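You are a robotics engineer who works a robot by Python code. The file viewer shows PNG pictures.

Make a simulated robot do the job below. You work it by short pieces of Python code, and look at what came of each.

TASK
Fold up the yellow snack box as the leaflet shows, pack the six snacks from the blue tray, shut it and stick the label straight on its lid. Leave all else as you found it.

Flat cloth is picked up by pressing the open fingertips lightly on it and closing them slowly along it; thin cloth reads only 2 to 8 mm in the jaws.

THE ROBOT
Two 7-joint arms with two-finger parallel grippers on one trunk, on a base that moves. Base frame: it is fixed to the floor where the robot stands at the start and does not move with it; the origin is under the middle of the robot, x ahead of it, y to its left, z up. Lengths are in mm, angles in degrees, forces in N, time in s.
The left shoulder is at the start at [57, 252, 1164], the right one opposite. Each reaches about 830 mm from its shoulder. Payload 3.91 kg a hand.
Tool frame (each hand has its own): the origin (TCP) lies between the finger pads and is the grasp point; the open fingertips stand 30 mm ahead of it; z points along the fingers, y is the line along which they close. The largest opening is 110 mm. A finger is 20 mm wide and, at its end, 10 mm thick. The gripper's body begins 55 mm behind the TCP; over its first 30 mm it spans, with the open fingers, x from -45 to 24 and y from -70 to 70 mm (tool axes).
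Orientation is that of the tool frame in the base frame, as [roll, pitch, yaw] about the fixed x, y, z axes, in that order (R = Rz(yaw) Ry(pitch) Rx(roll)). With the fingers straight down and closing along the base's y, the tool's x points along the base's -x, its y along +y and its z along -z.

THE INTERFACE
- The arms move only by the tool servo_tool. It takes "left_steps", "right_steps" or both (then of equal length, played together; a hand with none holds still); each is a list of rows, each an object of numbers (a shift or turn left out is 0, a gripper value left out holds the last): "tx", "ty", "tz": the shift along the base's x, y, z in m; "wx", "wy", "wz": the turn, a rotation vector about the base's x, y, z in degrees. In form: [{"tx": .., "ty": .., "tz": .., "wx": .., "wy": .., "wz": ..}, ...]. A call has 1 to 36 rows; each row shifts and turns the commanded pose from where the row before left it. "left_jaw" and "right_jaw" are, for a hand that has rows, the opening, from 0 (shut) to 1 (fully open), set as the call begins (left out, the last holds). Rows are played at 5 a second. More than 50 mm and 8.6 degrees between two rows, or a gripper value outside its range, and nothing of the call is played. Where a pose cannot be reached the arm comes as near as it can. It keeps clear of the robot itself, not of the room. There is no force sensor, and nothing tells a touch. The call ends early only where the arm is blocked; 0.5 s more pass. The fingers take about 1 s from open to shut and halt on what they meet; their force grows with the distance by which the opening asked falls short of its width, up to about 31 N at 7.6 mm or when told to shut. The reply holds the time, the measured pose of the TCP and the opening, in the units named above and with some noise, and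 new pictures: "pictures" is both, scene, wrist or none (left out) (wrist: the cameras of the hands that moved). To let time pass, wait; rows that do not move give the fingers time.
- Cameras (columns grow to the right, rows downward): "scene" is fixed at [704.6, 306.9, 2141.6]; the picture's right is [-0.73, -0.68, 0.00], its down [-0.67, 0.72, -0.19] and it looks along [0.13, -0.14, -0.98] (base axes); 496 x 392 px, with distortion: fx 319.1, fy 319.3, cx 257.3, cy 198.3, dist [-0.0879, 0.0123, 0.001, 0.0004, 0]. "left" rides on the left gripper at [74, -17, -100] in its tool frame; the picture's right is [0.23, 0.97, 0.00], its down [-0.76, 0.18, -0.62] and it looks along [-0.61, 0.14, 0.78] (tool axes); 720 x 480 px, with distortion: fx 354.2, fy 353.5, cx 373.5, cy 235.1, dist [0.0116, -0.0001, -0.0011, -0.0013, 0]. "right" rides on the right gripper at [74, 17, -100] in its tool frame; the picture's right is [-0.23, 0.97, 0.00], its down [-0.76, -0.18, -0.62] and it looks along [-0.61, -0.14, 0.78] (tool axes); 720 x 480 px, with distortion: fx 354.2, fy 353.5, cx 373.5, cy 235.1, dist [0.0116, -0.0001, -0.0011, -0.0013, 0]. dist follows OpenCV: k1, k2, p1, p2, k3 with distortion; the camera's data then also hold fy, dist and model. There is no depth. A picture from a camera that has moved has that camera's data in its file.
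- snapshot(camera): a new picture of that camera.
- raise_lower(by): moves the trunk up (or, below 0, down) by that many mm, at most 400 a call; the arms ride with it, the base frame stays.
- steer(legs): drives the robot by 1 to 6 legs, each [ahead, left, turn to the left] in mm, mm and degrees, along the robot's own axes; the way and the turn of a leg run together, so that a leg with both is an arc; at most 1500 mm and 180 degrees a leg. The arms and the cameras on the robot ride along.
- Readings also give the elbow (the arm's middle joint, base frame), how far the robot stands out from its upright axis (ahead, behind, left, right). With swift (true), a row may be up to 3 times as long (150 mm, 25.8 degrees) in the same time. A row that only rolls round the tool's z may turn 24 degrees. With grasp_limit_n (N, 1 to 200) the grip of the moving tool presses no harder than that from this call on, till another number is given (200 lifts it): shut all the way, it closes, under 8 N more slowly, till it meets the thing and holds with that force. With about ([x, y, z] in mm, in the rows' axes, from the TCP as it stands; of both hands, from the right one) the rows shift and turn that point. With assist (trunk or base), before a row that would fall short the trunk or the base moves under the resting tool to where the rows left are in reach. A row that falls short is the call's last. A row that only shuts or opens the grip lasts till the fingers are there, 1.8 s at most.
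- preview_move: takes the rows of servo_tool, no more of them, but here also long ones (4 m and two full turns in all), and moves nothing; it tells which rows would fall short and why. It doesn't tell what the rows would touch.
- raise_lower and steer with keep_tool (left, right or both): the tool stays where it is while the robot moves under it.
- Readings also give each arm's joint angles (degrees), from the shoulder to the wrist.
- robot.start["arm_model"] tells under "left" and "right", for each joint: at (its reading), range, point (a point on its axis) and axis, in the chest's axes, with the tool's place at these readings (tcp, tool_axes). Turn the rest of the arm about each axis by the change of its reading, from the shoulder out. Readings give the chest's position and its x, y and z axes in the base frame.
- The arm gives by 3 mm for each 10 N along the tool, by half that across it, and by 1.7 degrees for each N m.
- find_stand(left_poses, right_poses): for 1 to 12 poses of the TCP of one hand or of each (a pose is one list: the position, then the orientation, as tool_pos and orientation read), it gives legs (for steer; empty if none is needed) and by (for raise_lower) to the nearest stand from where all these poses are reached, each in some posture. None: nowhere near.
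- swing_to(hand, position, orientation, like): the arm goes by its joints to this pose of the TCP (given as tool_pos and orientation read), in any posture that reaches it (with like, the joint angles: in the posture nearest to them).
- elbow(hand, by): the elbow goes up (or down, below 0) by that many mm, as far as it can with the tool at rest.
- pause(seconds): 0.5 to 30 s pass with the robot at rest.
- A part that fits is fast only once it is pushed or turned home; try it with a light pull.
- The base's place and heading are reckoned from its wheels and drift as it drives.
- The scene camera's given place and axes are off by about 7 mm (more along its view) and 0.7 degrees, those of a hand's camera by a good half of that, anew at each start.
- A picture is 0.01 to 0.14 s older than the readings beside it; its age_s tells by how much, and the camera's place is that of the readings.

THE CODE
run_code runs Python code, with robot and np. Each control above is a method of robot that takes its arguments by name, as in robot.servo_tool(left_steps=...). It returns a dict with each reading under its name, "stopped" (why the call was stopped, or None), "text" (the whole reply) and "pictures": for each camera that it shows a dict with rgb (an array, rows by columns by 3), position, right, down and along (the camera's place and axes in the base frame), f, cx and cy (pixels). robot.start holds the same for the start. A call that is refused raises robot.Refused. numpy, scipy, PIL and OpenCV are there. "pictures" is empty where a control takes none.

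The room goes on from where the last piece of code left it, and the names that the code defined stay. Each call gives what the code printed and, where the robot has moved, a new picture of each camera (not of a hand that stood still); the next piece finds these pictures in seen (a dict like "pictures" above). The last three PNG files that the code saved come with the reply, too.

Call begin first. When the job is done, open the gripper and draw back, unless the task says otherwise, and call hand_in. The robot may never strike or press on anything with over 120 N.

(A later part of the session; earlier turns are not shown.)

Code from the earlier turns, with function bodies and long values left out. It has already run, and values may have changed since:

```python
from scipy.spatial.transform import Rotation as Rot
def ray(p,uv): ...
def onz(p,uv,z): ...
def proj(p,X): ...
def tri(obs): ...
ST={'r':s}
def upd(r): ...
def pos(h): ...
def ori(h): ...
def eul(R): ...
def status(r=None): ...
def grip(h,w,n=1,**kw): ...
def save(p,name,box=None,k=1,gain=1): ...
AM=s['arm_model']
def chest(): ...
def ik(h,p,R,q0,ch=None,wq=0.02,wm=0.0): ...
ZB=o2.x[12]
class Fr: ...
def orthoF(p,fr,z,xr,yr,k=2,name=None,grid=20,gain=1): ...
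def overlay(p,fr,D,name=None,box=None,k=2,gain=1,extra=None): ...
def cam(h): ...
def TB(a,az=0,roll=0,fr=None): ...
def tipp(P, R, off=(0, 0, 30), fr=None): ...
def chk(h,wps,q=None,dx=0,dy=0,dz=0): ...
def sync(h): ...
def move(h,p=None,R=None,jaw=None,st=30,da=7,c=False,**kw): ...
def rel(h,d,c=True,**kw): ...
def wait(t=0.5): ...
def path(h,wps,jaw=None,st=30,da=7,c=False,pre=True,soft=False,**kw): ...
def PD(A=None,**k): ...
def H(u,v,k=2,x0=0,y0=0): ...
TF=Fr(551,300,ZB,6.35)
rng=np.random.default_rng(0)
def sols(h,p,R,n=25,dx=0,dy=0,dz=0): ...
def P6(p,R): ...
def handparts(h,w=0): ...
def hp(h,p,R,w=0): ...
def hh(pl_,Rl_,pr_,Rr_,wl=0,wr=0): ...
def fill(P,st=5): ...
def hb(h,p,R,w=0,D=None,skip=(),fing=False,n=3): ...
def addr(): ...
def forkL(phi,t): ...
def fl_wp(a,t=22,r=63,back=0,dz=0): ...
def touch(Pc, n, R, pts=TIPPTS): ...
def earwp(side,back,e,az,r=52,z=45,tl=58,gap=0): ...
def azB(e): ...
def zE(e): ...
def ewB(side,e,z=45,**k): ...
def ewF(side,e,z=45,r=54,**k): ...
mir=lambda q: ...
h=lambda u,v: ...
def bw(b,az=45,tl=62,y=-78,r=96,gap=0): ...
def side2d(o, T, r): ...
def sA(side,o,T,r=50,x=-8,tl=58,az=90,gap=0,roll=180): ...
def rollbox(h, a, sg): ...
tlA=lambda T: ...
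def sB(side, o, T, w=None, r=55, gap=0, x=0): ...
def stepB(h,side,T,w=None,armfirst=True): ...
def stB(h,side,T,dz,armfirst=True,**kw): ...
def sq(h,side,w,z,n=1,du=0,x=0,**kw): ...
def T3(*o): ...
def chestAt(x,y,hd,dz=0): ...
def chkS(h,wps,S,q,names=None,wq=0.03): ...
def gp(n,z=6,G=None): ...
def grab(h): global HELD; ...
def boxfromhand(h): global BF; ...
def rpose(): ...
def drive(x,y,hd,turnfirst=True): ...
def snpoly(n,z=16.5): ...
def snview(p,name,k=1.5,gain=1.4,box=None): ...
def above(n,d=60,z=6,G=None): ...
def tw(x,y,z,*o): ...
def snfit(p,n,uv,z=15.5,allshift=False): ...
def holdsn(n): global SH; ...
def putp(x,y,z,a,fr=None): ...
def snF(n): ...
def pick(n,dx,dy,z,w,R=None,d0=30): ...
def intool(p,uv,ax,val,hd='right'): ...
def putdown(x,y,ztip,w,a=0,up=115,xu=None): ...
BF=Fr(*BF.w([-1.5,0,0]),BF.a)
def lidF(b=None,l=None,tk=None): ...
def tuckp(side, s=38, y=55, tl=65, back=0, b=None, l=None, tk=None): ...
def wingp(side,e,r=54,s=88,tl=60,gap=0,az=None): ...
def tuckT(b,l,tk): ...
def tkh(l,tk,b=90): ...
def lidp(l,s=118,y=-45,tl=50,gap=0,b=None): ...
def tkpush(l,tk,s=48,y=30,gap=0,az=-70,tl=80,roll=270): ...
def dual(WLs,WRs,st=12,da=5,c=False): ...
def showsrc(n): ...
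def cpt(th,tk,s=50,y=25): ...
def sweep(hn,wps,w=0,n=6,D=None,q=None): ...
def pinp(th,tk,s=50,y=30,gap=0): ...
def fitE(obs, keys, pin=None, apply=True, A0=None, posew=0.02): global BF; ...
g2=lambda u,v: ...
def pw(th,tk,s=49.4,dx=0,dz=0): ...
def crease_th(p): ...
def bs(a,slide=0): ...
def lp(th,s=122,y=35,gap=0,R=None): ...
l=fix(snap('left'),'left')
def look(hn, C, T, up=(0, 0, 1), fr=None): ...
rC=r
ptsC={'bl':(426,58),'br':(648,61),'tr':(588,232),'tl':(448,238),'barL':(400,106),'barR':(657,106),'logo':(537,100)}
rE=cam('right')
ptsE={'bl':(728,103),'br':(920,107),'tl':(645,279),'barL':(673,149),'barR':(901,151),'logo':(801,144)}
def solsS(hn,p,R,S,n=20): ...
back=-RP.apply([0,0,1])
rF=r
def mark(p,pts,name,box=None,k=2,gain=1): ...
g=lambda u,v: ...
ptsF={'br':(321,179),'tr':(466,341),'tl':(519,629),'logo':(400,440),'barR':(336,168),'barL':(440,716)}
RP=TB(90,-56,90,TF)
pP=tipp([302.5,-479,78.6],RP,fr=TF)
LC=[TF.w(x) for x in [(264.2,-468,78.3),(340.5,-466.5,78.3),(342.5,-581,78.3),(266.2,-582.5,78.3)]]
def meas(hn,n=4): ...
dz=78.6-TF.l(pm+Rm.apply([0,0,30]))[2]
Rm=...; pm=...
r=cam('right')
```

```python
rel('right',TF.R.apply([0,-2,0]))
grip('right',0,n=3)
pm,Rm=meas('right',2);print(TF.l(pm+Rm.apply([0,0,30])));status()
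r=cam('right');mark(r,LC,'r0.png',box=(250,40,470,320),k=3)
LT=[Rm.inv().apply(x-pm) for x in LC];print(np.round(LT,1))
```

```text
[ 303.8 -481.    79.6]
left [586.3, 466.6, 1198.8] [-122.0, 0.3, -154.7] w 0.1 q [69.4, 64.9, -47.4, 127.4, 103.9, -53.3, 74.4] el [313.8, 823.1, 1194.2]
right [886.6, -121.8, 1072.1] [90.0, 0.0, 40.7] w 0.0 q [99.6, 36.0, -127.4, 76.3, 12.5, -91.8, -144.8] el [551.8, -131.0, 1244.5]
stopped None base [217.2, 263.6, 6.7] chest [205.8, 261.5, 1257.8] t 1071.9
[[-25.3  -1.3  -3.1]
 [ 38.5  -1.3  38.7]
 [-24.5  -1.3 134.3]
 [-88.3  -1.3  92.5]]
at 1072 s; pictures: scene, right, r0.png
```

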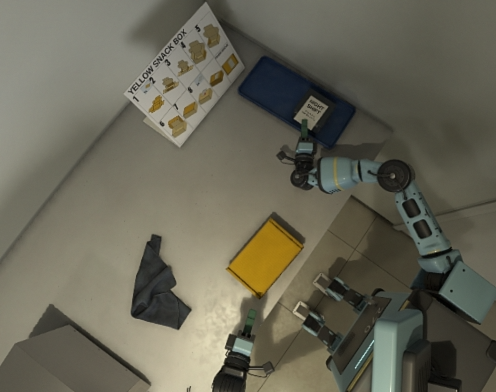

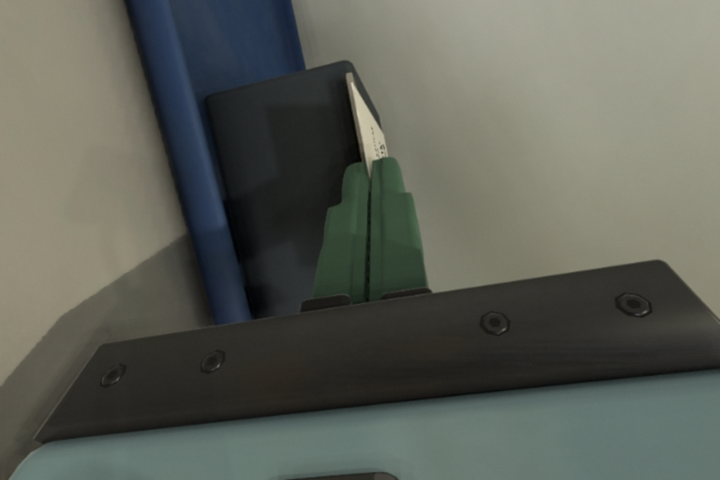

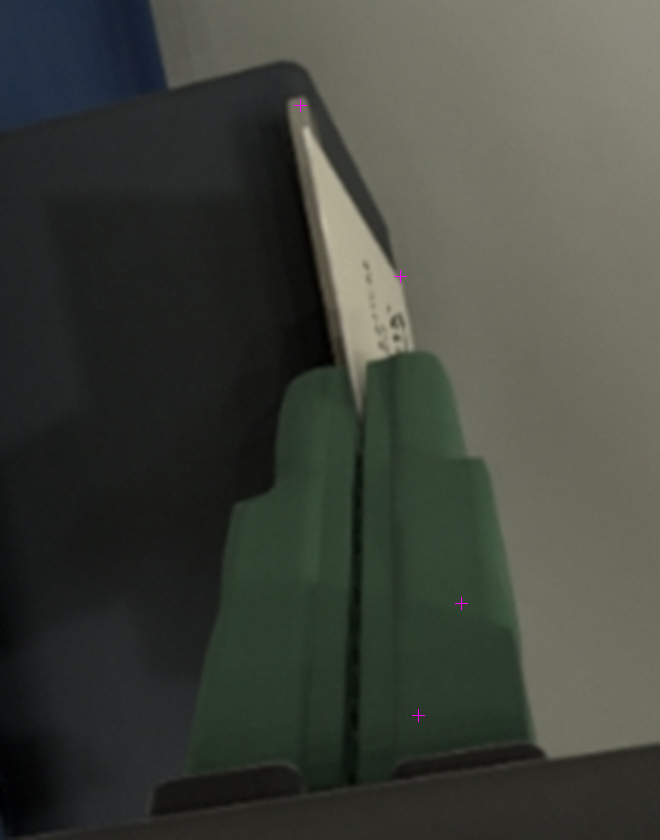

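```python
rel('right',TF.R.apply([0,8,6]),st=3)
r=cam('right');save(r,'r0.png',box=(250,20,470,320),k=3)
status()
```

```text
left [586.3, 466.6, 1198.8] [-122.0, 0.3, -154.7] w 0.1 q [69.4, 64.9, -47.4, 127.4, 103.9, -53.3, 74.4] el [313.8, 823.1, 1194.2]
right [884.6, -114.2, 1079.9] [90.0, 0.0, 40.6] w 0.0 q [100.4, 35.6, -127.0, 77.4, 13.0, -93.0, -145.6] el [556.4, -129.3, 1245.5]
stopped None base [217.2, 263.5, 6.7] chest [205.7, 261.4, 1257.8] t 1073.7
at 1074 s; pictures: scene, right, r0.png
```

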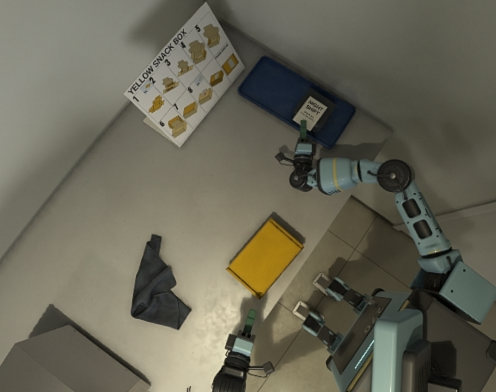

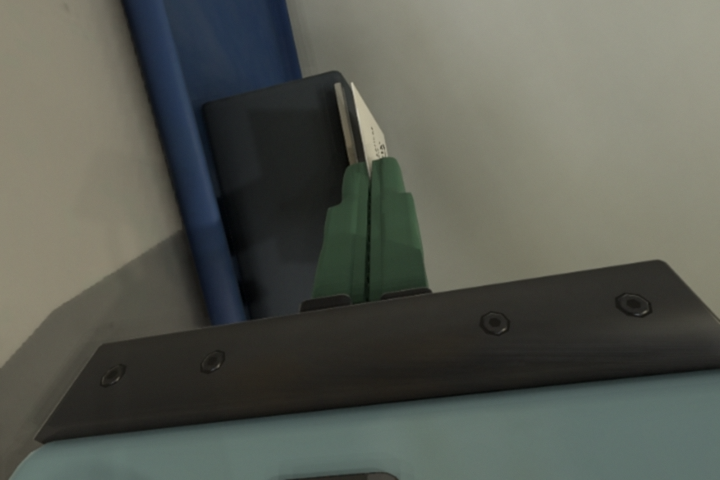

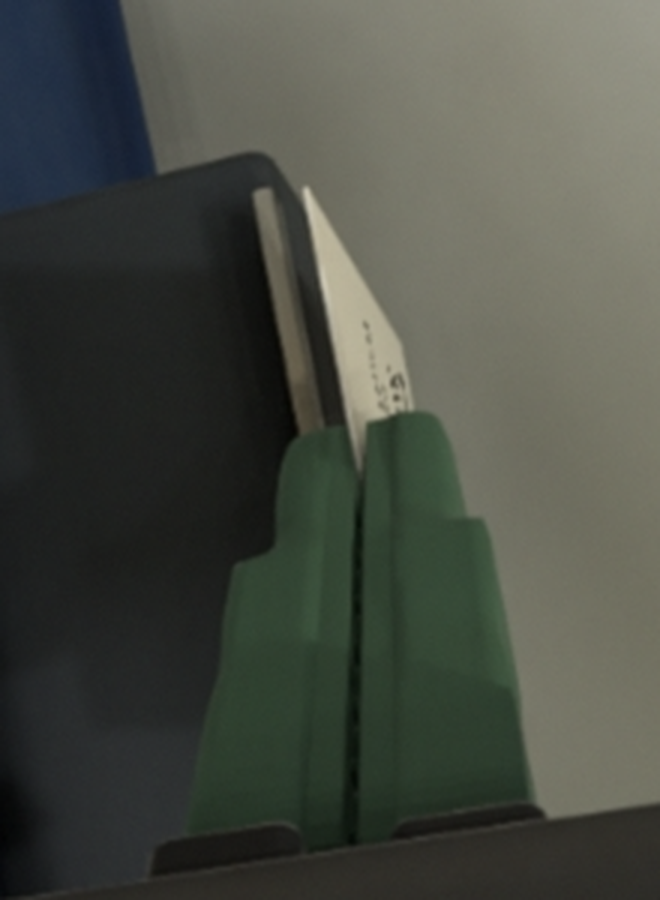

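```python
rel('right',TF.R.apply([0,20,20]),st=8)
p1=pos('right')+TF.R.apply([-30,40,70])
path('right',[(p1,RP)],st=20)
r=cam('right');save(r,'r0.png',box=(250,20,470,320),k=3)
drive(-425,0,0)
status()
```

```text
stopped None robot [-424.5    1.8    0.1] gap 260
left [501.1, 456.4, 1199.8] [-122.0, 0.3, -154.8] w 0.1 q [69.4, 64.9, -47.4, 127.4, 103.9, -53.2, 74.4] el [229.0, 811.7, 1194.7]
right [763.6, -71.5, 1170.5] [90.1, 0.0, 40.3] w 0.0 q [110.6, 36.7, -123.1, 92.6, 17.3, -105.2, -153.2] el [462.0, -143.8, 1300.5]
stopped None base [128.9, 254.8, 6.4] chest [121.1, 250.0, 1258.9] t 1079.1
at 1079 s; pictures: scene, right, left, r0.png
```

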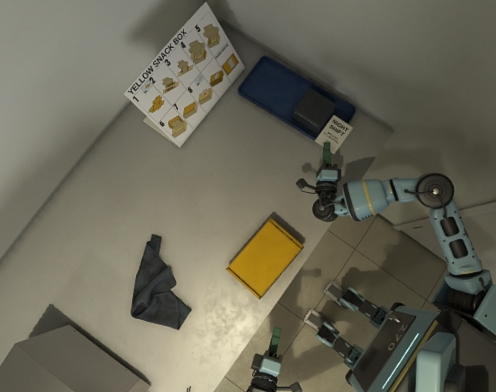

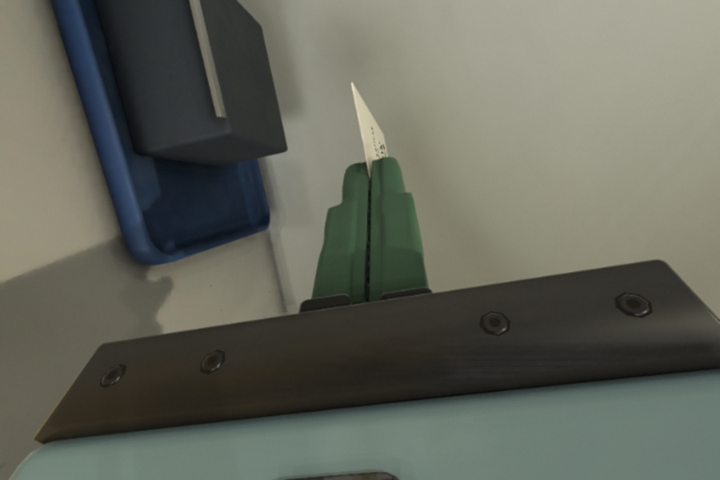

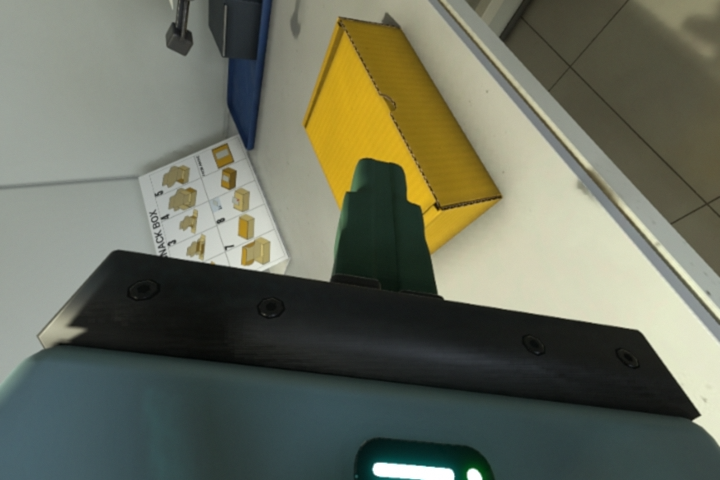

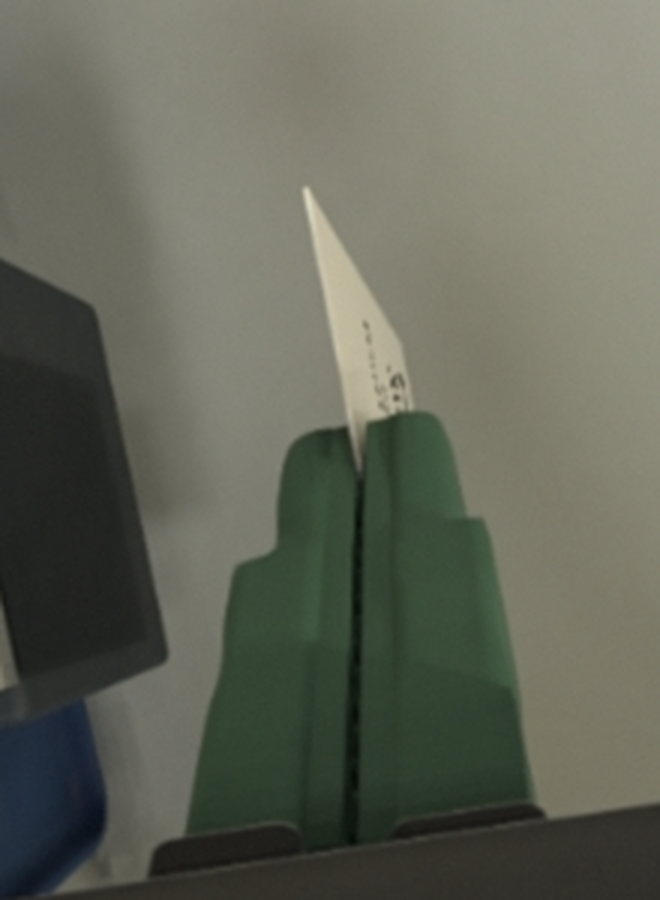

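```python
for az,roll,a in [(0,180,20),(-13,180,20),(13,180,20)]:
    R=TB(a,az,roll);C=BF.w([0,-5,345]);p=C-R.apply([74,-17,-100])
    print(az,BF.l(p).round(),R.apply([0.23,0.97,0]).round(2))
    W=[(pos('left')+[30,-30,60],TB(40,-40,230)),(p,R)]
    chk('left',W)
```

```text
0 [-35. -22. 226.] [ 0.2 -1.   0.1]
l [104.  50. -67. 124.  88. -76. 161.] err 0.2 0.0 elbow [ 318.  764. 1291.] wrist [ 436.  503. 1405.]
l [  66.  -22.   -8.   85.  -11. -114.  171.] err 95.0 20.6 elbow [ 400.  405. 1116.] wrist [ 599.  366. 1348.]
-13 [-38. -14. 226.] [ 0.  -1.   0.1]
l [104.  50. -67. 124.  88. -76. 161.] err 0.2 0.0 elbow [ 318.  764. 1291.] wrist [ 436.  503. 1405.]
l [  69.  -22.   -9.   80.   -4. -114.  171.] err 73.4 13.9 elbow [ 407.  406. 1130.] wrist [ 611.  353. 1355.]
13 [-31. -30. 226.] [ 0.5 -0.9  0.1]
l [104.  50. -67. 124.  88. -76. 161.] err 0.2 0.0 elbow [ 318.  764. 1291.] wrist [ 436.  503. 1405.]
l [  64.  -22.   -7.   89.  -18. -114.  171.] err 120.2 27.6 elbow [ 394.  405. 1105.] wrist [ 589.  376. 1343.]
at 1079 s; pictures: none, as the robot has not moved
```

```python
def fakecam(hn,p,R):
    sg=1 if hn=='right' else -1
    c=dict(l if hn=='left' else r)
    c['position']=p+R.apply([74,17*sg,-100]);c['right']=R.apply([-0.23*sg,0.97,0]);c['down']=R.apply([-0.76,-0.18*sg,-0.62]);c['along']=R.apply([-0.61,-0.14*sg,0.78]);return c
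corn=BF.w(np.array([[75,115,78],[75,-115,78],[-75,-115,78],[-75,115,78.]]))
ql=np.array(ST['r']['left_joint angles']);rgL=np.array(AM['left']['range'],float);ch=chest()
res=[]
for i in range(4000):
    a,az,roll=rng.uniform(5,50),rng.uniform(-180,180),rng.uniform(0,360)
    R=TB(a,az,roll);C=BF.w([rng.uniform(-40,20),rng.uniform(-20,40),350]);p=C-R.apply([74,-17,-100])
    uv=proj(fakecam('left',p,R),corn)
    if uv[:,0].min()<150 or uv[:,0].max()>600 or uv[:,1].min()<8 or (uv[:,1]-0.13*(uv[:,0]-120)).max()>240: continue
    q,e,an=ik('left',p,R,ql,ch,wq=0.03,wm=6)
    if e<1 and an<0.5: res.append((np.min(np.minimum(q-rgL[:,0],rgL[:,1]-q)),a,az,roll,BF.l(C),q,p,R))
res.sort(key=lambda t:-t[0])
for t in res[:8]: print(np.round(t[:4]),t[4].round(),t[5].round())
print(len(res))
```

```text
0
at 1079 s; pictures: none, as the robot has not moved
```

```python
for C,T,up in [((0,0,350),(60,0,78),(-1,0,0)),((-40,40,340),(45,0,78),(-1,0,0)),((-80,60,330),(50,0,78),(-1,0.2,0)),((0,0,350),(-60,0,78),(1,0,0)),((0,0,380),(0,-50,78),(0,1,0)),((0,60,380),(0,-50,78),(0,1,0)),((0,60,380),(0,60,78),(0,-1,0))]:
    p,R=look('left',C,T,up,BF);uv=proj(fakecam('left',p,R),corn)
    q,e,an=ik('left',p,R,ql,ch,wq=0.03,wm=6)
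    print(C,T,up,BF.l(p).round(),uv.round().tolist(),q.round(),round(e),round(an))
    sols('left',p,R,10)
```

```text
(0, 0, 350) (60, 0, 78) (-1, 0, 0) [ 24.  -0. 227.] [[517.0, 254.0], [228.0, 254.0], [208.0, 48.0], [537.0, 48.0]] [ 115.  -17. -129.   13.  146. -114.   12.] 53 7
(-40, 40, 340) (45, 0, 78) (-1, 0, 0) [ -5.  22. 221.] [[521.0, 280.0], [240.0, 263.0], [216.0, 72.0], [552.0, 64.0]] [ 112.  -12. -102.   14.  124. -114.   11.] 12 2
(-80, 60, 330) (50, 0, 78) (-1, 0.2, 0) [-26.  34. 219.] [[521.0, 248.0], [256.0, 273.0], [185.0, 103.0], [521.0, 30.0]] [ 113.    3.  -92.   47.  113. -104.   17.] 0 0
[ 115.    3.  -96.   47.  -63.  103. -164.] margin 8 elbow [ 433.  525. 1349.]
[ 115.    3.  -95.   47.  116. -103.   16.] margin 12 elbow [ 433.  525. 1347.]
(0, 0, 350) (-60, 0, 78) (1, 0, 0) [-24.   0. 227.] [[208.0, 48.0], [537.0, 48.0], [517.0, 254.0], [228.0, 254.0]] [ 117.  -22. -146.    3.  151.  -91.  171.] 94 19
[121.  11. -97.  84. -92.  80.  55.] margin 34 elbow [ 416.  572. 1378.]
[ 118.   11.  -94.   84.   85.  -82. -125.] margin 33 elbow [ 420.  574. 1368.]
(0, 0, 380) (0, -50, 78) (0, 1, 0) [ -0. -18. 256.] [[468.0, 29.0], [456.0, 307.0], [289.0, 307.0], [277.0, 29.0]] [ 118.  -22. -103.   24.   91. -114.  -70.] 19 3
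(0, 60, 380) (0, -50, 78) (0, 1, 0) [ -0.  20. 261.] [[473.0, 28.0], [450.0, 299.0], [296.0, 299.0], [272.0, 28.0]] [ 118.  -16.  -97.   25.   93. -112.  -72.] 1 0
[ 119.  -16.  -99.   24.   96. -112.  -72.] margin 3 elbow [ 418.  415. 1360.]
[ 120.  -16. -105.   25.  -78.  110.  108.] margin 5 elbow [ 416.  415. 1364.]
(0, 60, 380) (0, 60, 78) (0, -1, 0) [  0.  57. 254.] [[285.0, 300.0], [284.0, 30.0], [461.0, 30.0], [460.0, 300.0]] [103.  20. -70.  61. 114. -86. 117.] 0 0
[104.  20. -72.  61. 115. -85. 117.] margin 30 elbow [ 422.  624. 1295.]
[110.  21. -85.  61. -54.  80. -67.] margin 35 elbow [ 415.  629. 1324.]
at 1079 s; pictures: none, as the robot has not moved
```

```python
p,R=look('left',(0,40,360),(0,55,78),(0,-1,0),BF);PLv=(p,R)
print(BF.l(p).round(),R.apply([0,0,1]).round(2))
grip('left',110)
W=[(pos('left')+[40,-30,50],TB(48,-78,225)),(p,R)]
sweep('left',W,110,2)
path('left',W,st=40,da=8)
status()
l=cam('left');overlay(l,BF,PD(),'l.png',box=(200,0,560,340),k=3)
```

```text
[  0.  44. 234.] [ 0.  -0.6 -0.8]
[ 520.  442. 1225.] [(137, 'fing', 'oL'), (140, 'fing', 'f')]
[ 540.  427. 1250.] [(159, 'fing', 'oL'), (161, 'fing', 'f')]
[ 610.  389. 1239.] [(129, 'fing', 'f'), (130, 'fing', 'oL')]
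[ 680.  352. 1227.] [(121, 'fing', 'f'), (121, 'fing', 'l')]
l [ 91.  50. -59. 109. 113. -71. 112.] err 0.0 0.0 elbow [ 317.  765. 1242.] wrist [ 508.  564. 1377.]
l [103.  18. -74.  61. 113. -85. 118.] err 0.0 0.0 elbow [ 424.  612. 1290.] wrist [ 678.  462. 1381.]
left [679.6, 348.4, 1225.4] [-171.0, -34.6, -105.0] w 109.8 q [99.9, 16.5, -66.9, 60.9, 107.2, -88.1, 118.9] el [428.9, 608.6, 1277.0]
right [762.8, -71.5, 1170.2] [90.1, 0.0, 40.3] w 0.0 q [110.9, 36.8, -123.1, 92.8, 17.3, -105.4, -153.2] el [464.3, -145.2, 1298.4]
stopped None base [128.6, 254.7, 6.4] chest [121.1, 249.2, 1257.4] t 1082.9
at 1083 s; pictures: scene, left, l.png
```

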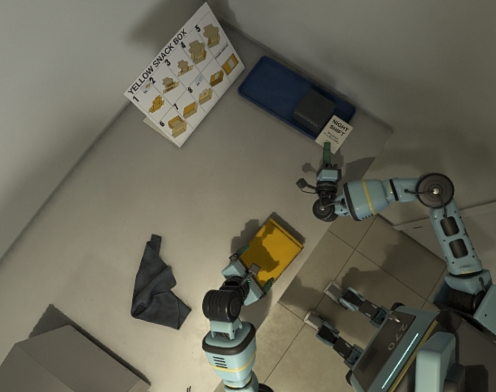

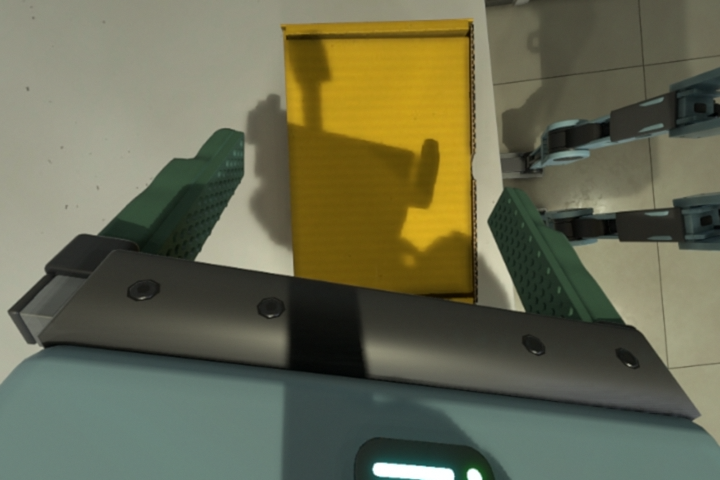

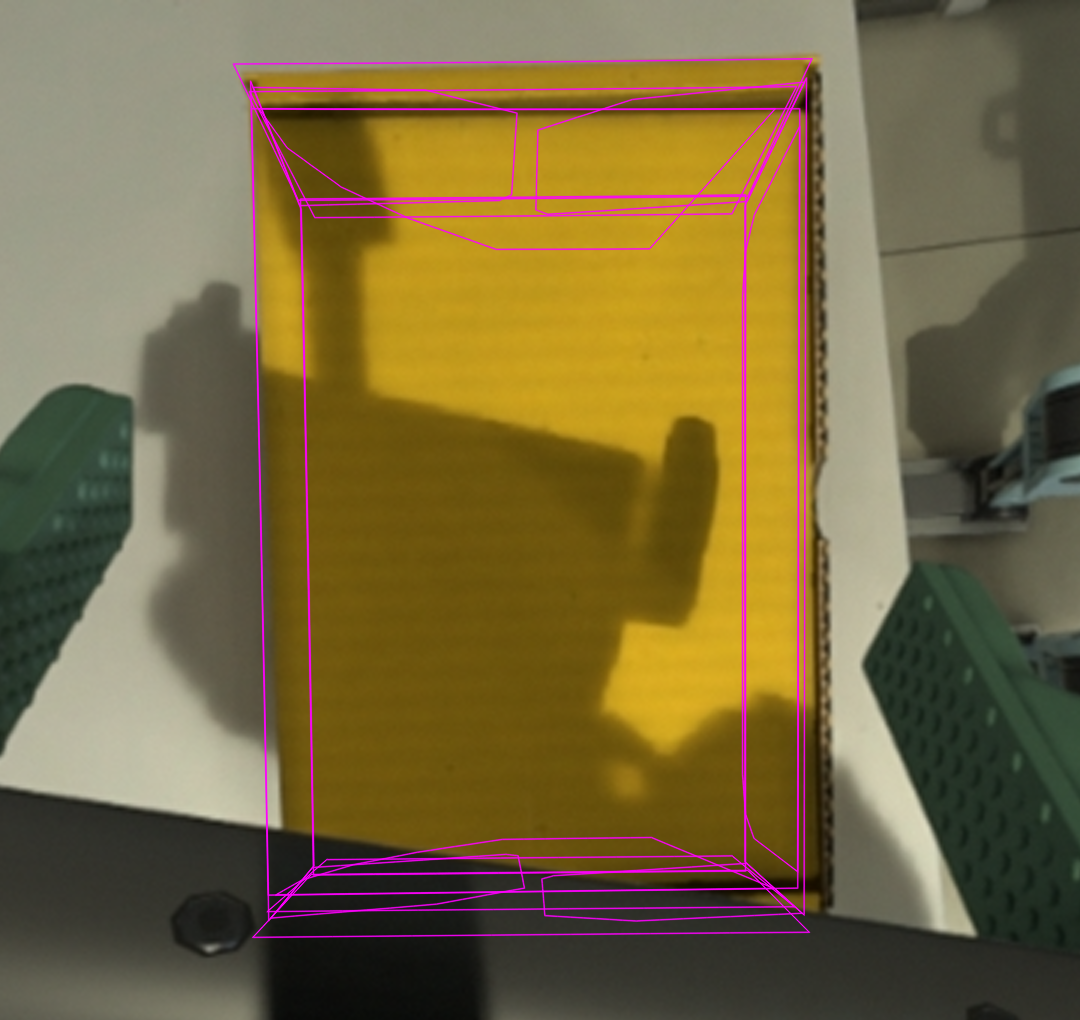

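```python
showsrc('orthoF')
orthoF(l,BF,78,(-100,100),(-135,125),k=4,name='o.png',grid=20)
g=lambda u,v:H(u,v,3,200,0)
def on(p,uv,z,fr=None): return (fr or BF).l(np.ravel(onz(p,uv,ZB+z)))
for nm,uv in [('backR',(247,74)),('frontR',(819,56)),('front1',(822,100)),('front2',(826,450)),('front3',(829,550)),('front4',(833,900)),('back1',(253,130)),('back2',(262,370)),('back3',(282,820)),('lidR1',(270,111)),('lidR2',(800,108)),('lidL1',(660,884)),('lidL2',(810,877)),('n1',(820,462)),('n2',(822,540))]:
    print(nm,on(l,g(*uv),78).round(1))
```

```text
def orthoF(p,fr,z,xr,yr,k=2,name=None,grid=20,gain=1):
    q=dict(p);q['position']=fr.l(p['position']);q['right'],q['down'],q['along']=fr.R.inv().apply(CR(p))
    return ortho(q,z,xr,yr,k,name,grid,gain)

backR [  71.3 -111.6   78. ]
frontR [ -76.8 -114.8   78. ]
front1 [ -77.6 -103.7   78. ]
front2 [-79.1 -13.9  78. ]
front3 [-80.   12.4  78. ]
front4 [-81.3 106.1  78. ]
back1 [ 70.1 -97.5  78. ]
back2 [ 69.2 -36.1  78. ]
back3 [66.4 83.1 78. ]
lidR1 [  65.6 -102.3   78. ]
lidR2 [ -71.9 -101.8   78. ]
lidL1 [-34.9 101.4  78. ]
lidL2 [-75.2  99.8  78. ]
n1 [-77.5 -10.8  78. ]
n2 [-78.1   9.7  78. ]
at 1083 s; pictures: o.png
```

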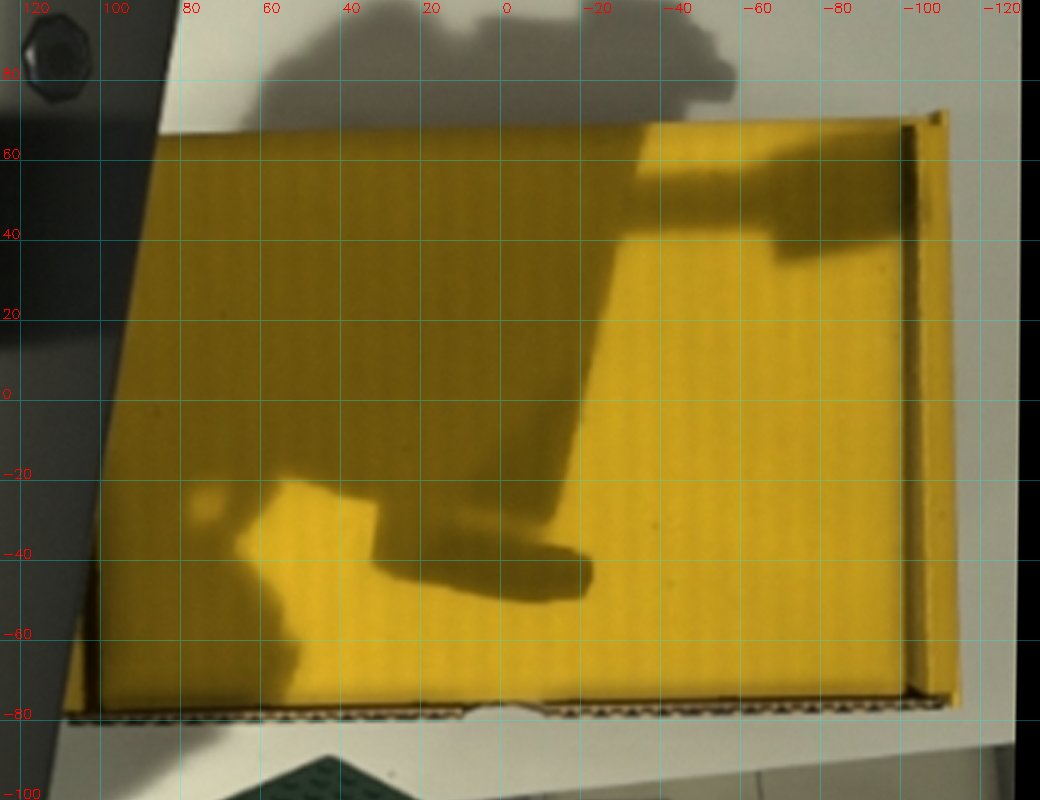

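```python
o=BF.w([-3.8,-0.5,0]);LF=Fr(o[0],o[1],ZB,BF.a+1.1)
BF=Fr(*(LF.w([-1.5,0,0])[:2]),ZB,LF.a)
LT=np.array(LT);LT[:,1]=0
def labpose(hgt,beta,cx=-0.3,cy=-20,yaw=0):
    # far edge of the label at height hgt, label pitched by beta (far end down); centre (cx,cy) when laid flat about the far edge
    L=np.linalg.norm(LT[3]-LT[0]);W_=np.linalg.norm(LT[1]-LT[0]);b=np.radians(beta)
    P=np.array([[-L*np.cos(b),W_/2,L*np.sin(b)],[-L*np.cos(b),-W_/2,L*np.sin(b)],[0,-W_/2,0],[0,W_/2,0]])+[L/2,0,0]
    P=Rot.from_euler('z',yaw,degrees=True).apply(P)+[cx,cy,hgt]
    P=LF.w(P);R=Rot.align_vectors(P-P.mean(0),LT-LT.mean(0))[0]
    return P.mean(0)-R.apply(LT.mean(0)),R
p,R=labpose(115,5);print(LF.l(p),R.as_matrix().round(2))
mid=(TF.w([60,-230,165]),TB(88,-10,90,TF))
W=[mid,(p+[0,-30,20],R),(p,R)]
sweep('right',W,0,2)
for pp,RR in W: print(hh(pos('left'),ori('left'),pp,RR,110,0))
```

```text
[-68.3  -4.8 126. ] [[-0.5 -0.1  0.8]
 [-0.9 -0.  -0.5]
 [ 0.1 -1.  -0.1]]
[ 699.    3. 1164.] [(96, 'cam', 'oR'), (99, 'cam', 'iR')]
[ 636.   78. 1157.] [(90, 'body', 'oR'), (94, 'body', 'f')]
[ 622.  174. 1148.] [(31, 'body', 'f'), (34, 'body', 'l')]
[ 608.  270. 1138.] [(33, 'body', 'f'), (34, 'body', 'l')]
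[ 608.  285. 1128.] [(32, 'body', 'f'), (33, 'body', 'l')]
[ 608.  300. 1118.] [(30, 'body', 'f'), (31, 'body', 'l')]
r [ 108.   47. -120.  134.   -7.  -96. -158.] err 0.2 0.0 elbow [ 438. -195. 1281.] wrist [ 447.   90. 1164.]
r [  42.  -13.  -53.   97.  -70. -103.  -38.] err 0.1 0.0 elbow [350. 117. 999.] wrist [ 446.  368. 1152.]
r [  42.  -16.  -53.   89.  -72. -102.  -33.] err 0.1 0.0 elbow [ 340.  138. 1003.] wrist [ 446.  398. 1132.]
(160, 'fing', 'cam')
(39, 'fing', 'body')
(35, 'fing', 'body')
at 1083 s; pictures: none, as the robot has not moved
```

```python
def labpose(hgt,beta,cx=-0.3,cy=-20,yaw=0):
    L=np.linalg.norm(LT[3]-LT[0]);W_=np.linalg.norm(LT[1]-LT[0]);b=np.radians(beta)
    P=np.array([[-L*np.cos(b),-W_/2,L*np.sin(b)],[-L*np.cos(b),W_/2,L*np.sin(b)],[0,W_/2,0],[0,-W_/2,0]])+[L/2,0,0]
    P=Rot.from_euler('z',yaw,degrees=True).apply(P)+[cx,cy,hgt]
    P=LF.w(P);R=Rot.align_vectors(P-P.mean(0),LT-LT.mean(0))[0]
    return P.mean(0)-R.apply(LT.mean(0)),R
p,R=labpose(110,5);print(LF.l(p),R.as_matrix().round(2))
W=[mid,(p+[0,-30,20],R),(p,R)]
sweep('right',W,0,2)
for pp,RR in W: print(hh(pos('left'),ori('left'),pp,RR,110,0))
p2,R2=labpose(78,10);print(hb('right',p2,R2,0,fing=True,n=5));chk('right',W+[(p2,R2)])
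```

```text
[-68.3 -35.2 121. ] [[-0.6  0.1  0.8]
 [ 0.8  0.   0.6]
 [ 0.1  1.  -0.1]]
[ 699.    3. 1164.] [(96, 'cam', 'oR'), (99, 'cam', 'iR')]
[ 636.   78. 1157.] [(90, 'body', 'oR'), (94, 'body', 'f')]
[ 623.  159. 1145.] [(52, 'body', 'oR'), (55, 'body', 'eFR')]
[ 609.  239. 1133.] [(31, 'body', 'oR'), (33, 'body', 'eFR')]
[ 609.  254. 1123.] [(31, 'body', 'f'), (33, 'body', 'eFR')]
[ 609.  269. 1113.] [(28, 'fing', 'f'), (28, 'fing', 'l')]
r [ 108.   47. -120.  134.   -7.  -96. -158.] err 0.2 0.0 elbow [ 438. -195. 1281.] wrist [ 447.   90. 1164.]
r [ 107.   38. -121.  129.  -20.  -63. -152.] err 0.1 0.0 elbow [ 466. -150. 1279.] wrist [ 456.  129. 1147.]
r [ 104.   31. -121.  125.  -20.  -66. -151.] err 0.1 0.0 elbow [ 482. -115. 1267.] wrist [ 456.  159. 1127.]
(160, 'fing', 'cam')
(89, 'fing', 'fing')
(85, 'fing', 'fing')
[(6, 'fing', 'l'), (8, 'fing', 'f'), (9, 'fing', 't'), (17, 'body', 'f'), (19, 'body', 'eFR')]
r [ 108.   47. -120.  134.   -7.  -96. -158.] err 0.2 0.0 elbow [ 438. -195. 1281.] wrist [ 447.   90. 1164.]
r [ 107.   38. -121.  129.  -20.  -63. -152.] err 0.1 0.0 elbow [ 466. -150. 1279.] wrist [ 456.  129. 1147.]
r [ 104.   31. -121.  125.  -20.  -66. -151.] err 0.1 0.0 elbow [ 482. -115. 1267.] wrist [ 456.  159. 1127.]
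r [ 103.   31. -121.  123.  -17.  -64. -149.] err 0.1 0.0 elbow [ 482. -114. 1262.] wrist [ 459.  159. 1120.]
at 1083 s; pictures: none, as the robot has not moved
```

```python
sync('right')
path('right',W,st=30,da=6)
sync('right');move('right',p,R,c=True)
status()
l=cam('left');r=cam('right')
def labw(): return [pos('right')+ori('right').apply(x) for x in LT]
mark(l,labw(),'l.png',box=(250,0,560,300),k=3.5)
mark(r,labw(),'r.png',box=(150,0,520,320),k=3)
```

```text
left [679.1, 350.0, 1226.2] [-170.8, -34.6, -105.2] w 109.8 q [99.5, 16.6, -67.0, 60.7, 107.1, -87.8, 118.6] el [427.4, 609.6, 1275.1]
right [609.8, 269.2, 1112.2] [94.3, -2.8, 125.7] w 0.0 q [109.4, 27.6, -128.3, 124.0, -20.2, -68.1, -143.5] el [483.6, -98.0, 1297.8]
stopped None base [128.6, 254.8, 6.4] chest [118.8, 250.4, 1259.2] t 1087.8
at 1089 s; pictures: scene, right, l.png, r.png
```

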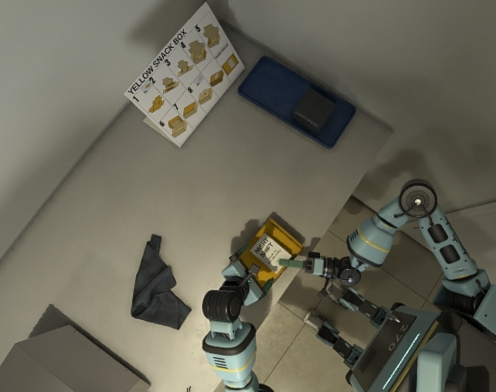

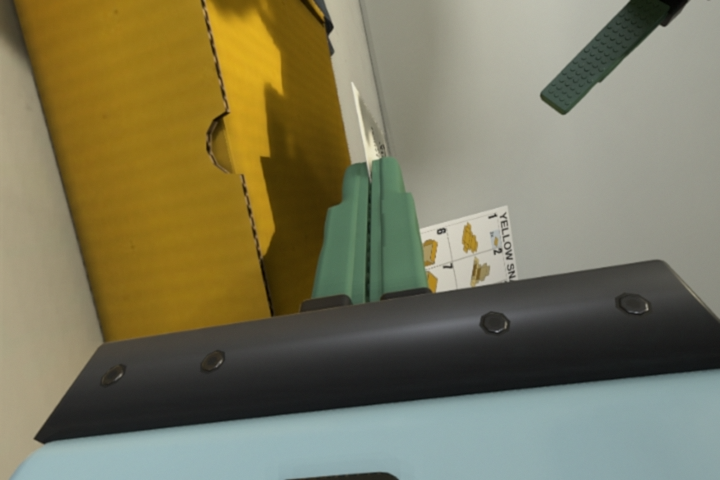

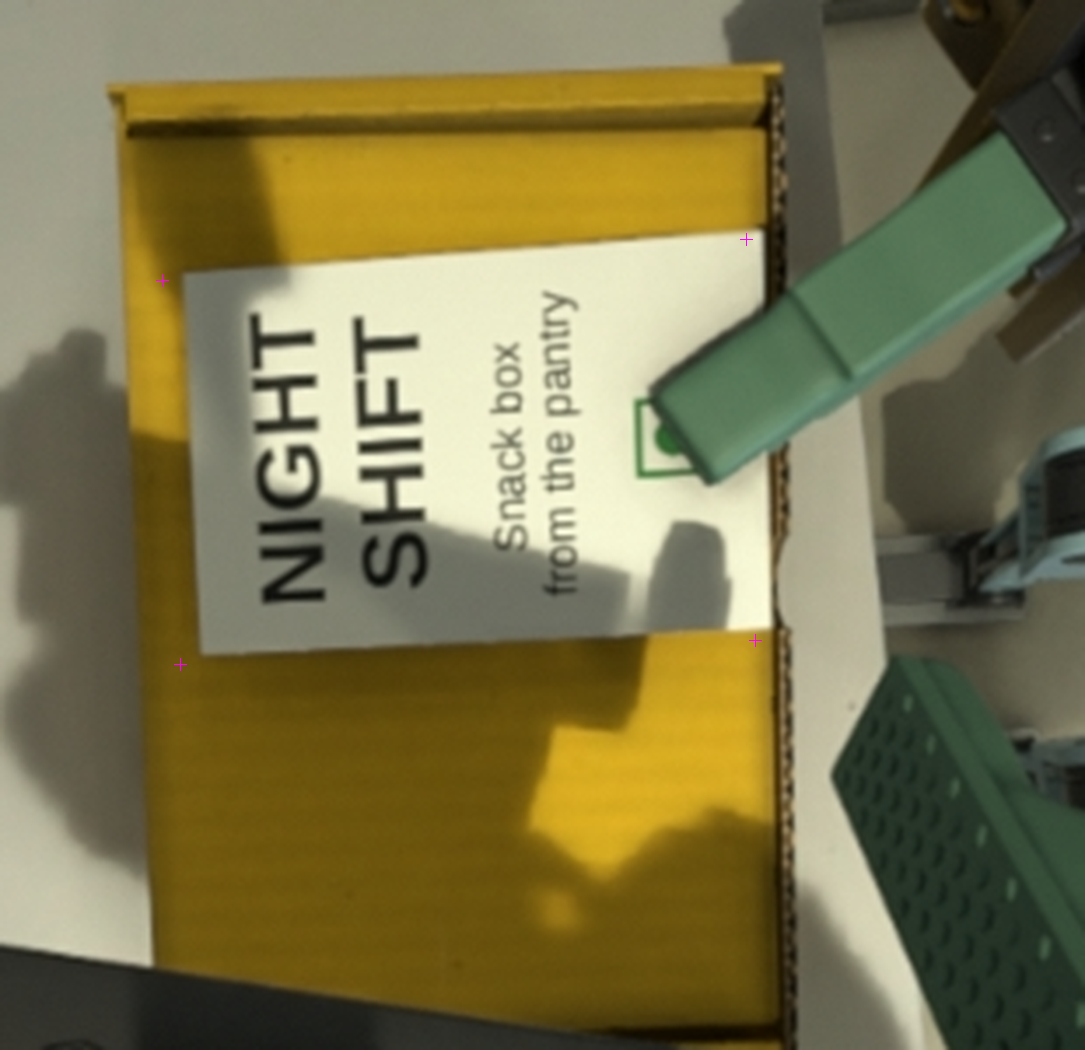

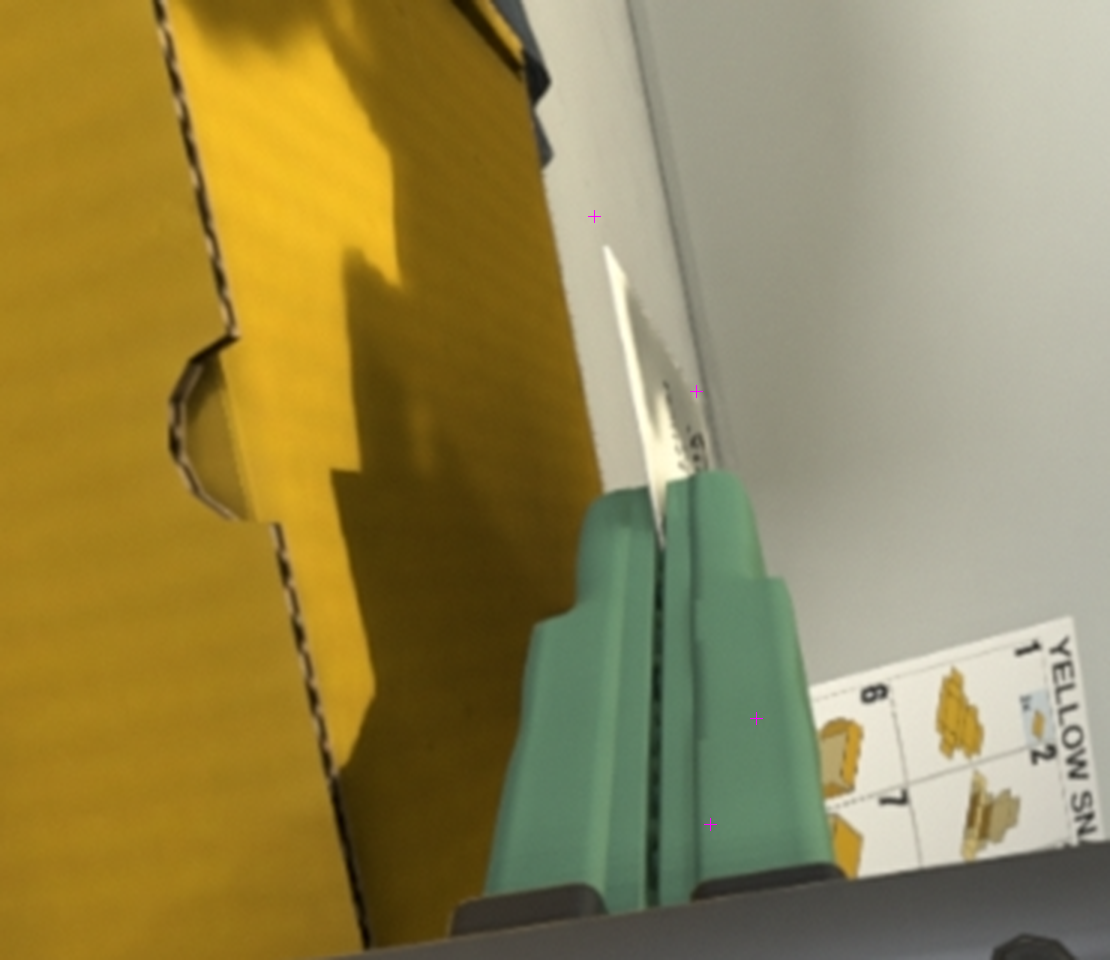

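```python
g=lambda u,v:H(u,v,3.5,250,0)
def onplane(p,uv,P0,n):
    d=ray(p,uv)[0];o=np.array(p['position']);return o+d*((P0-o)@n)/(d@n)
pr,Rr=pos('right'),ori('right')
uvs=[g(764,228),g(771,628),g(202,655),g(184,273)]
X=np.array([onplane(l,uv,pr,Rr.apply([0,1,0])) for uv in uvs])
print(np.array([LF.l(x) for x in X]).round(1));print([round(np.linalg.norm(X[i]-X[(i+1)%4]),1) for i in range(4)])
LTn=Rr.inv().apply(X-pr);print(LTn.round(1))
for nm,uv in [('back1',(118,140)),('back2',(131,430)),('back3',(153,950)),('lidR1',(135,138)),('lidR2',(760,127)),('lidL2',(770,1025)),('lidF1',(766,180)),('lidF2',(776,700)),('lidF3',(779,1000)),('n1',(782,535)),('n2',(784,628))]:
    print(nm,on(l,g(*uv),78,LF).round(1))
```

```text
[[-59.9 -60.3 119. ]
 [-60.1  15.7 119. ]
 [ 52.4  16.7 108.9]
 [ 53.1 -59.2 108.9]]
[np.float64(76.0), np.float64(112.9), np.float64(75.9), np.float64(113.4)]
[[-25.2  -0.   -7. ]
 [ 38.2   0.   34.9]
 [-23.4  -0.  129.6]
 [-87.    0.   88.2]]
back1 [  72.3 -100.8   78. ]
back2 [ 72.2 -37.3  78. ]
back3 [71.8 80.7 78. ]
lidR1 [  68.5 -101.2   78. ]
lidR2 [-70.5 -99.6  78. ]
lidL2 [-69.4 102.2  78. ]
lidF1 [-71.6 -88.1  78. ]
lidF2 [-72.1  27.5  78. ]
lidF3 [-71.6  96.4  78. ]
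n1 [-74.   -9.6  78. ]
n2 [-74.1  11.3  78. ]
at 1089 s; pictures: none, as the robot has not moved
```

```python
LT=LTn.copy();LT[:,1]=0
p,R=labpose(85,8.5,0,-19)
move('right',p,R,st=8,da=2,c=True)
pm,Rm=meas('right',2)
print(np.array([LF.l(pm+Rm.apply(x)) for x in LT]).round(1))
l=cam('left');r=cam('right')
mark(l,labw(),'l.png',box=(250,0,560,300),k=3.5)
mark(r,labw(),'r.png',box=(150,0,520,320),k=3)
```

```text
[[-53.3 -56.3 100.8]
 [-53.3  19.7 100.7]
 [ 58.4  20.5  84. ]
 [ 58.9 -55.3  84.1]]
at 1092 s; pictures: scene, right, l.png, r.png
```

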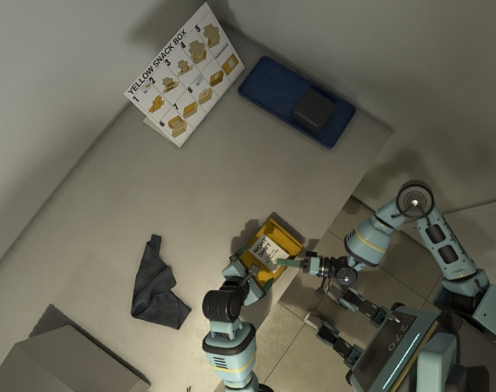

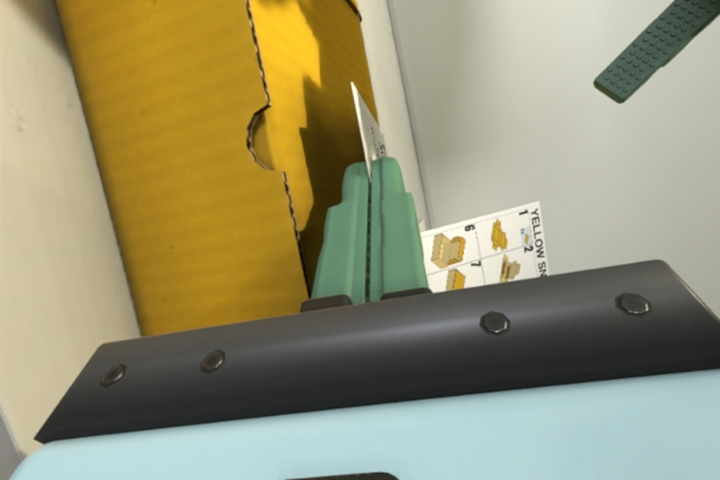

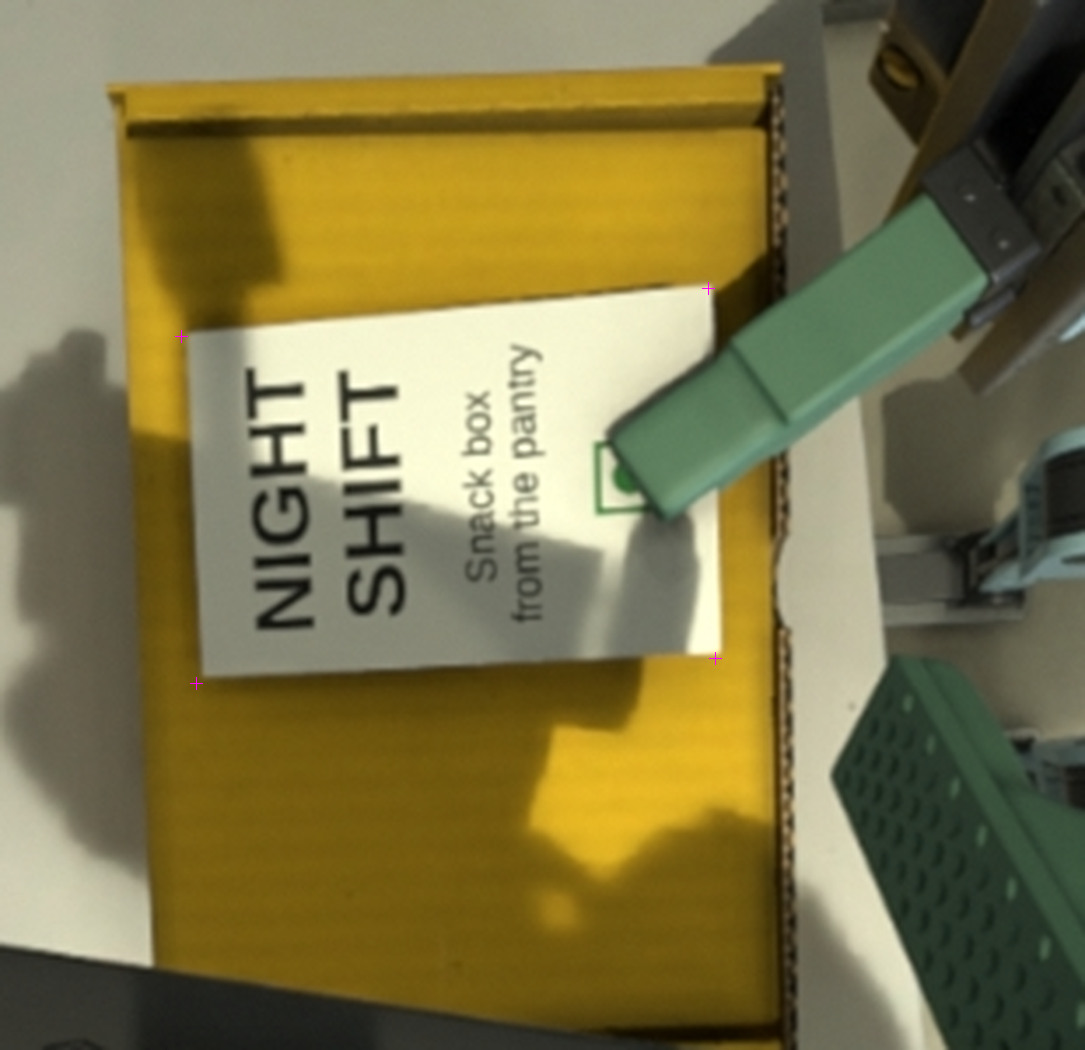

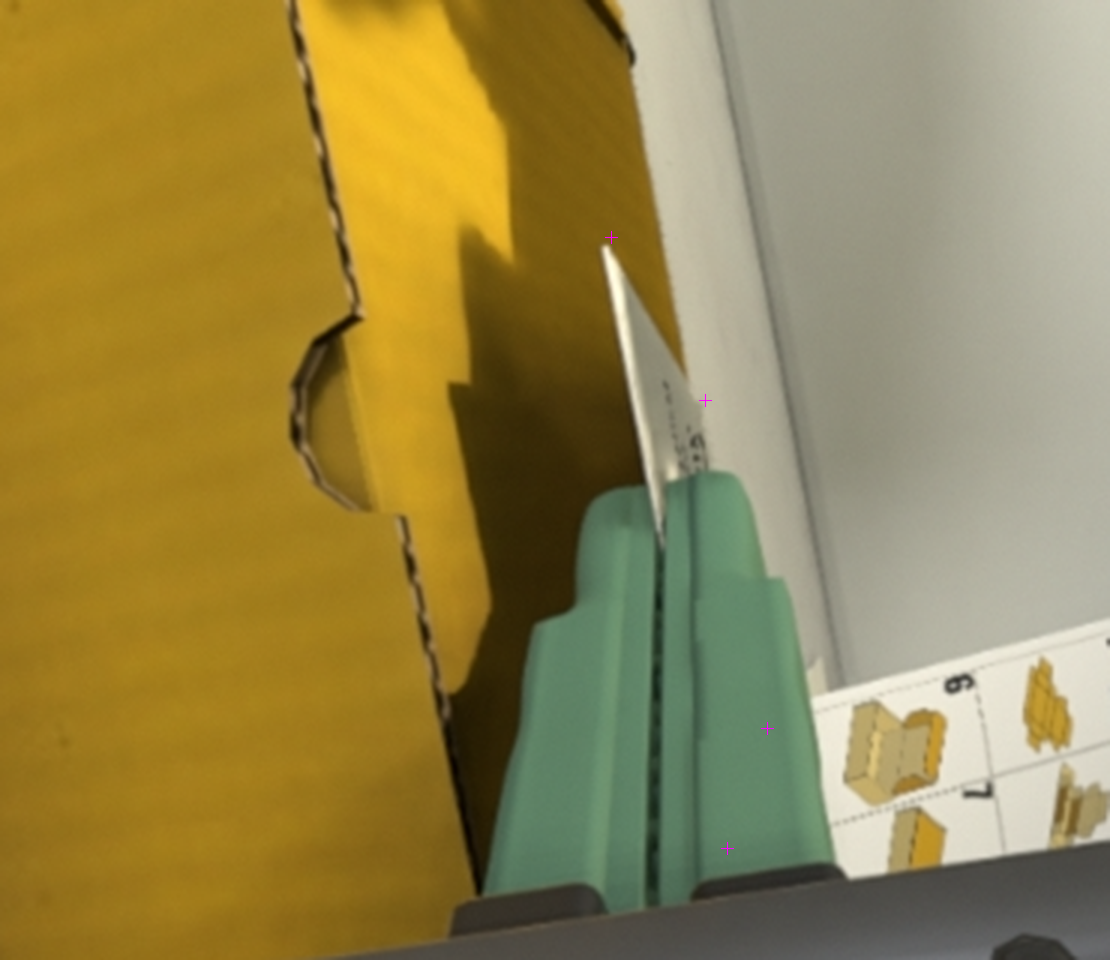

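```python
uvs=[g(713,283),g(721,653),g(203,677),g(187,331)]
X=np.array([onplane(l,uv,pm,Rm.apply([0,1,0])) for uv in uvs]);Xl=np.array([LF.l(x) for x in X])
print(Xl.round(1),[round(np.linalg.norm(X[i]-X[(i+1)%4]),1) for i in range(4)])
E={nm:on(l,g(*uv),78,LF) for nm,uv in [('back1',(118,140)),('back3',(153,950)),('lidR2',(760,127)),('lidL2',(770,1025)),('lidF1',(766,180)),('lidF3',(779,1000)),('n1',(782,535)),('n2',(784,628))]}
for k in E: print(k,E[k].round(1))
g3=lambda u,v:H(u,v,3,150,0)
for nm,a,b in [('n2',(784,628),(360,317)),('n1',(782,535),(400,516))]:
    Xn,e=tri([(l,g(*a)),(r,g3(*b))]);print(nm,LF.l(Xn).round(1),e)
for uv in [(634,80),(660,230),(682,360)]:
    print(LF.l(onplane(r,g3(*uv),LF.w([71,0,0]),LF.R.apply([1,0,0]))).round(1))
```

```text
[[-54.1 -57.3 100.9]
 [-54.5  18.6 100.9]
 [ 57.   19.1  84.2]
 [ 57.6 -56.6  84.2]] [np.float64(75.8), np.float64(112.7), np.float64(75.7), np.float64(113.0)]
back1 [  72.4 -100.9   78. ]
back3 [71.9 80.8 78. ]
lidR2 [-70.5 -99.6  78. ]
lidL2 [-69.4 102.2  78. ]
lidF1 [-71.6 -88.1  78. ]
lidF3 [-71.6  96.5  78. ]
n1 [-74.   -9.7  78. ]
n2 [-74.1  11.3  78. ]
n2 [-74.4  11.5  77.3] [0.3, 0.3]
n1 [-74.3  -9.9  76.9] [0.0, 0.0]
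[71.  97.3 78.5]
[71.  63.5 78. ]
[71.  33.4 77.5]
at 1092 s; pictures: none, as the robot has not moved
```

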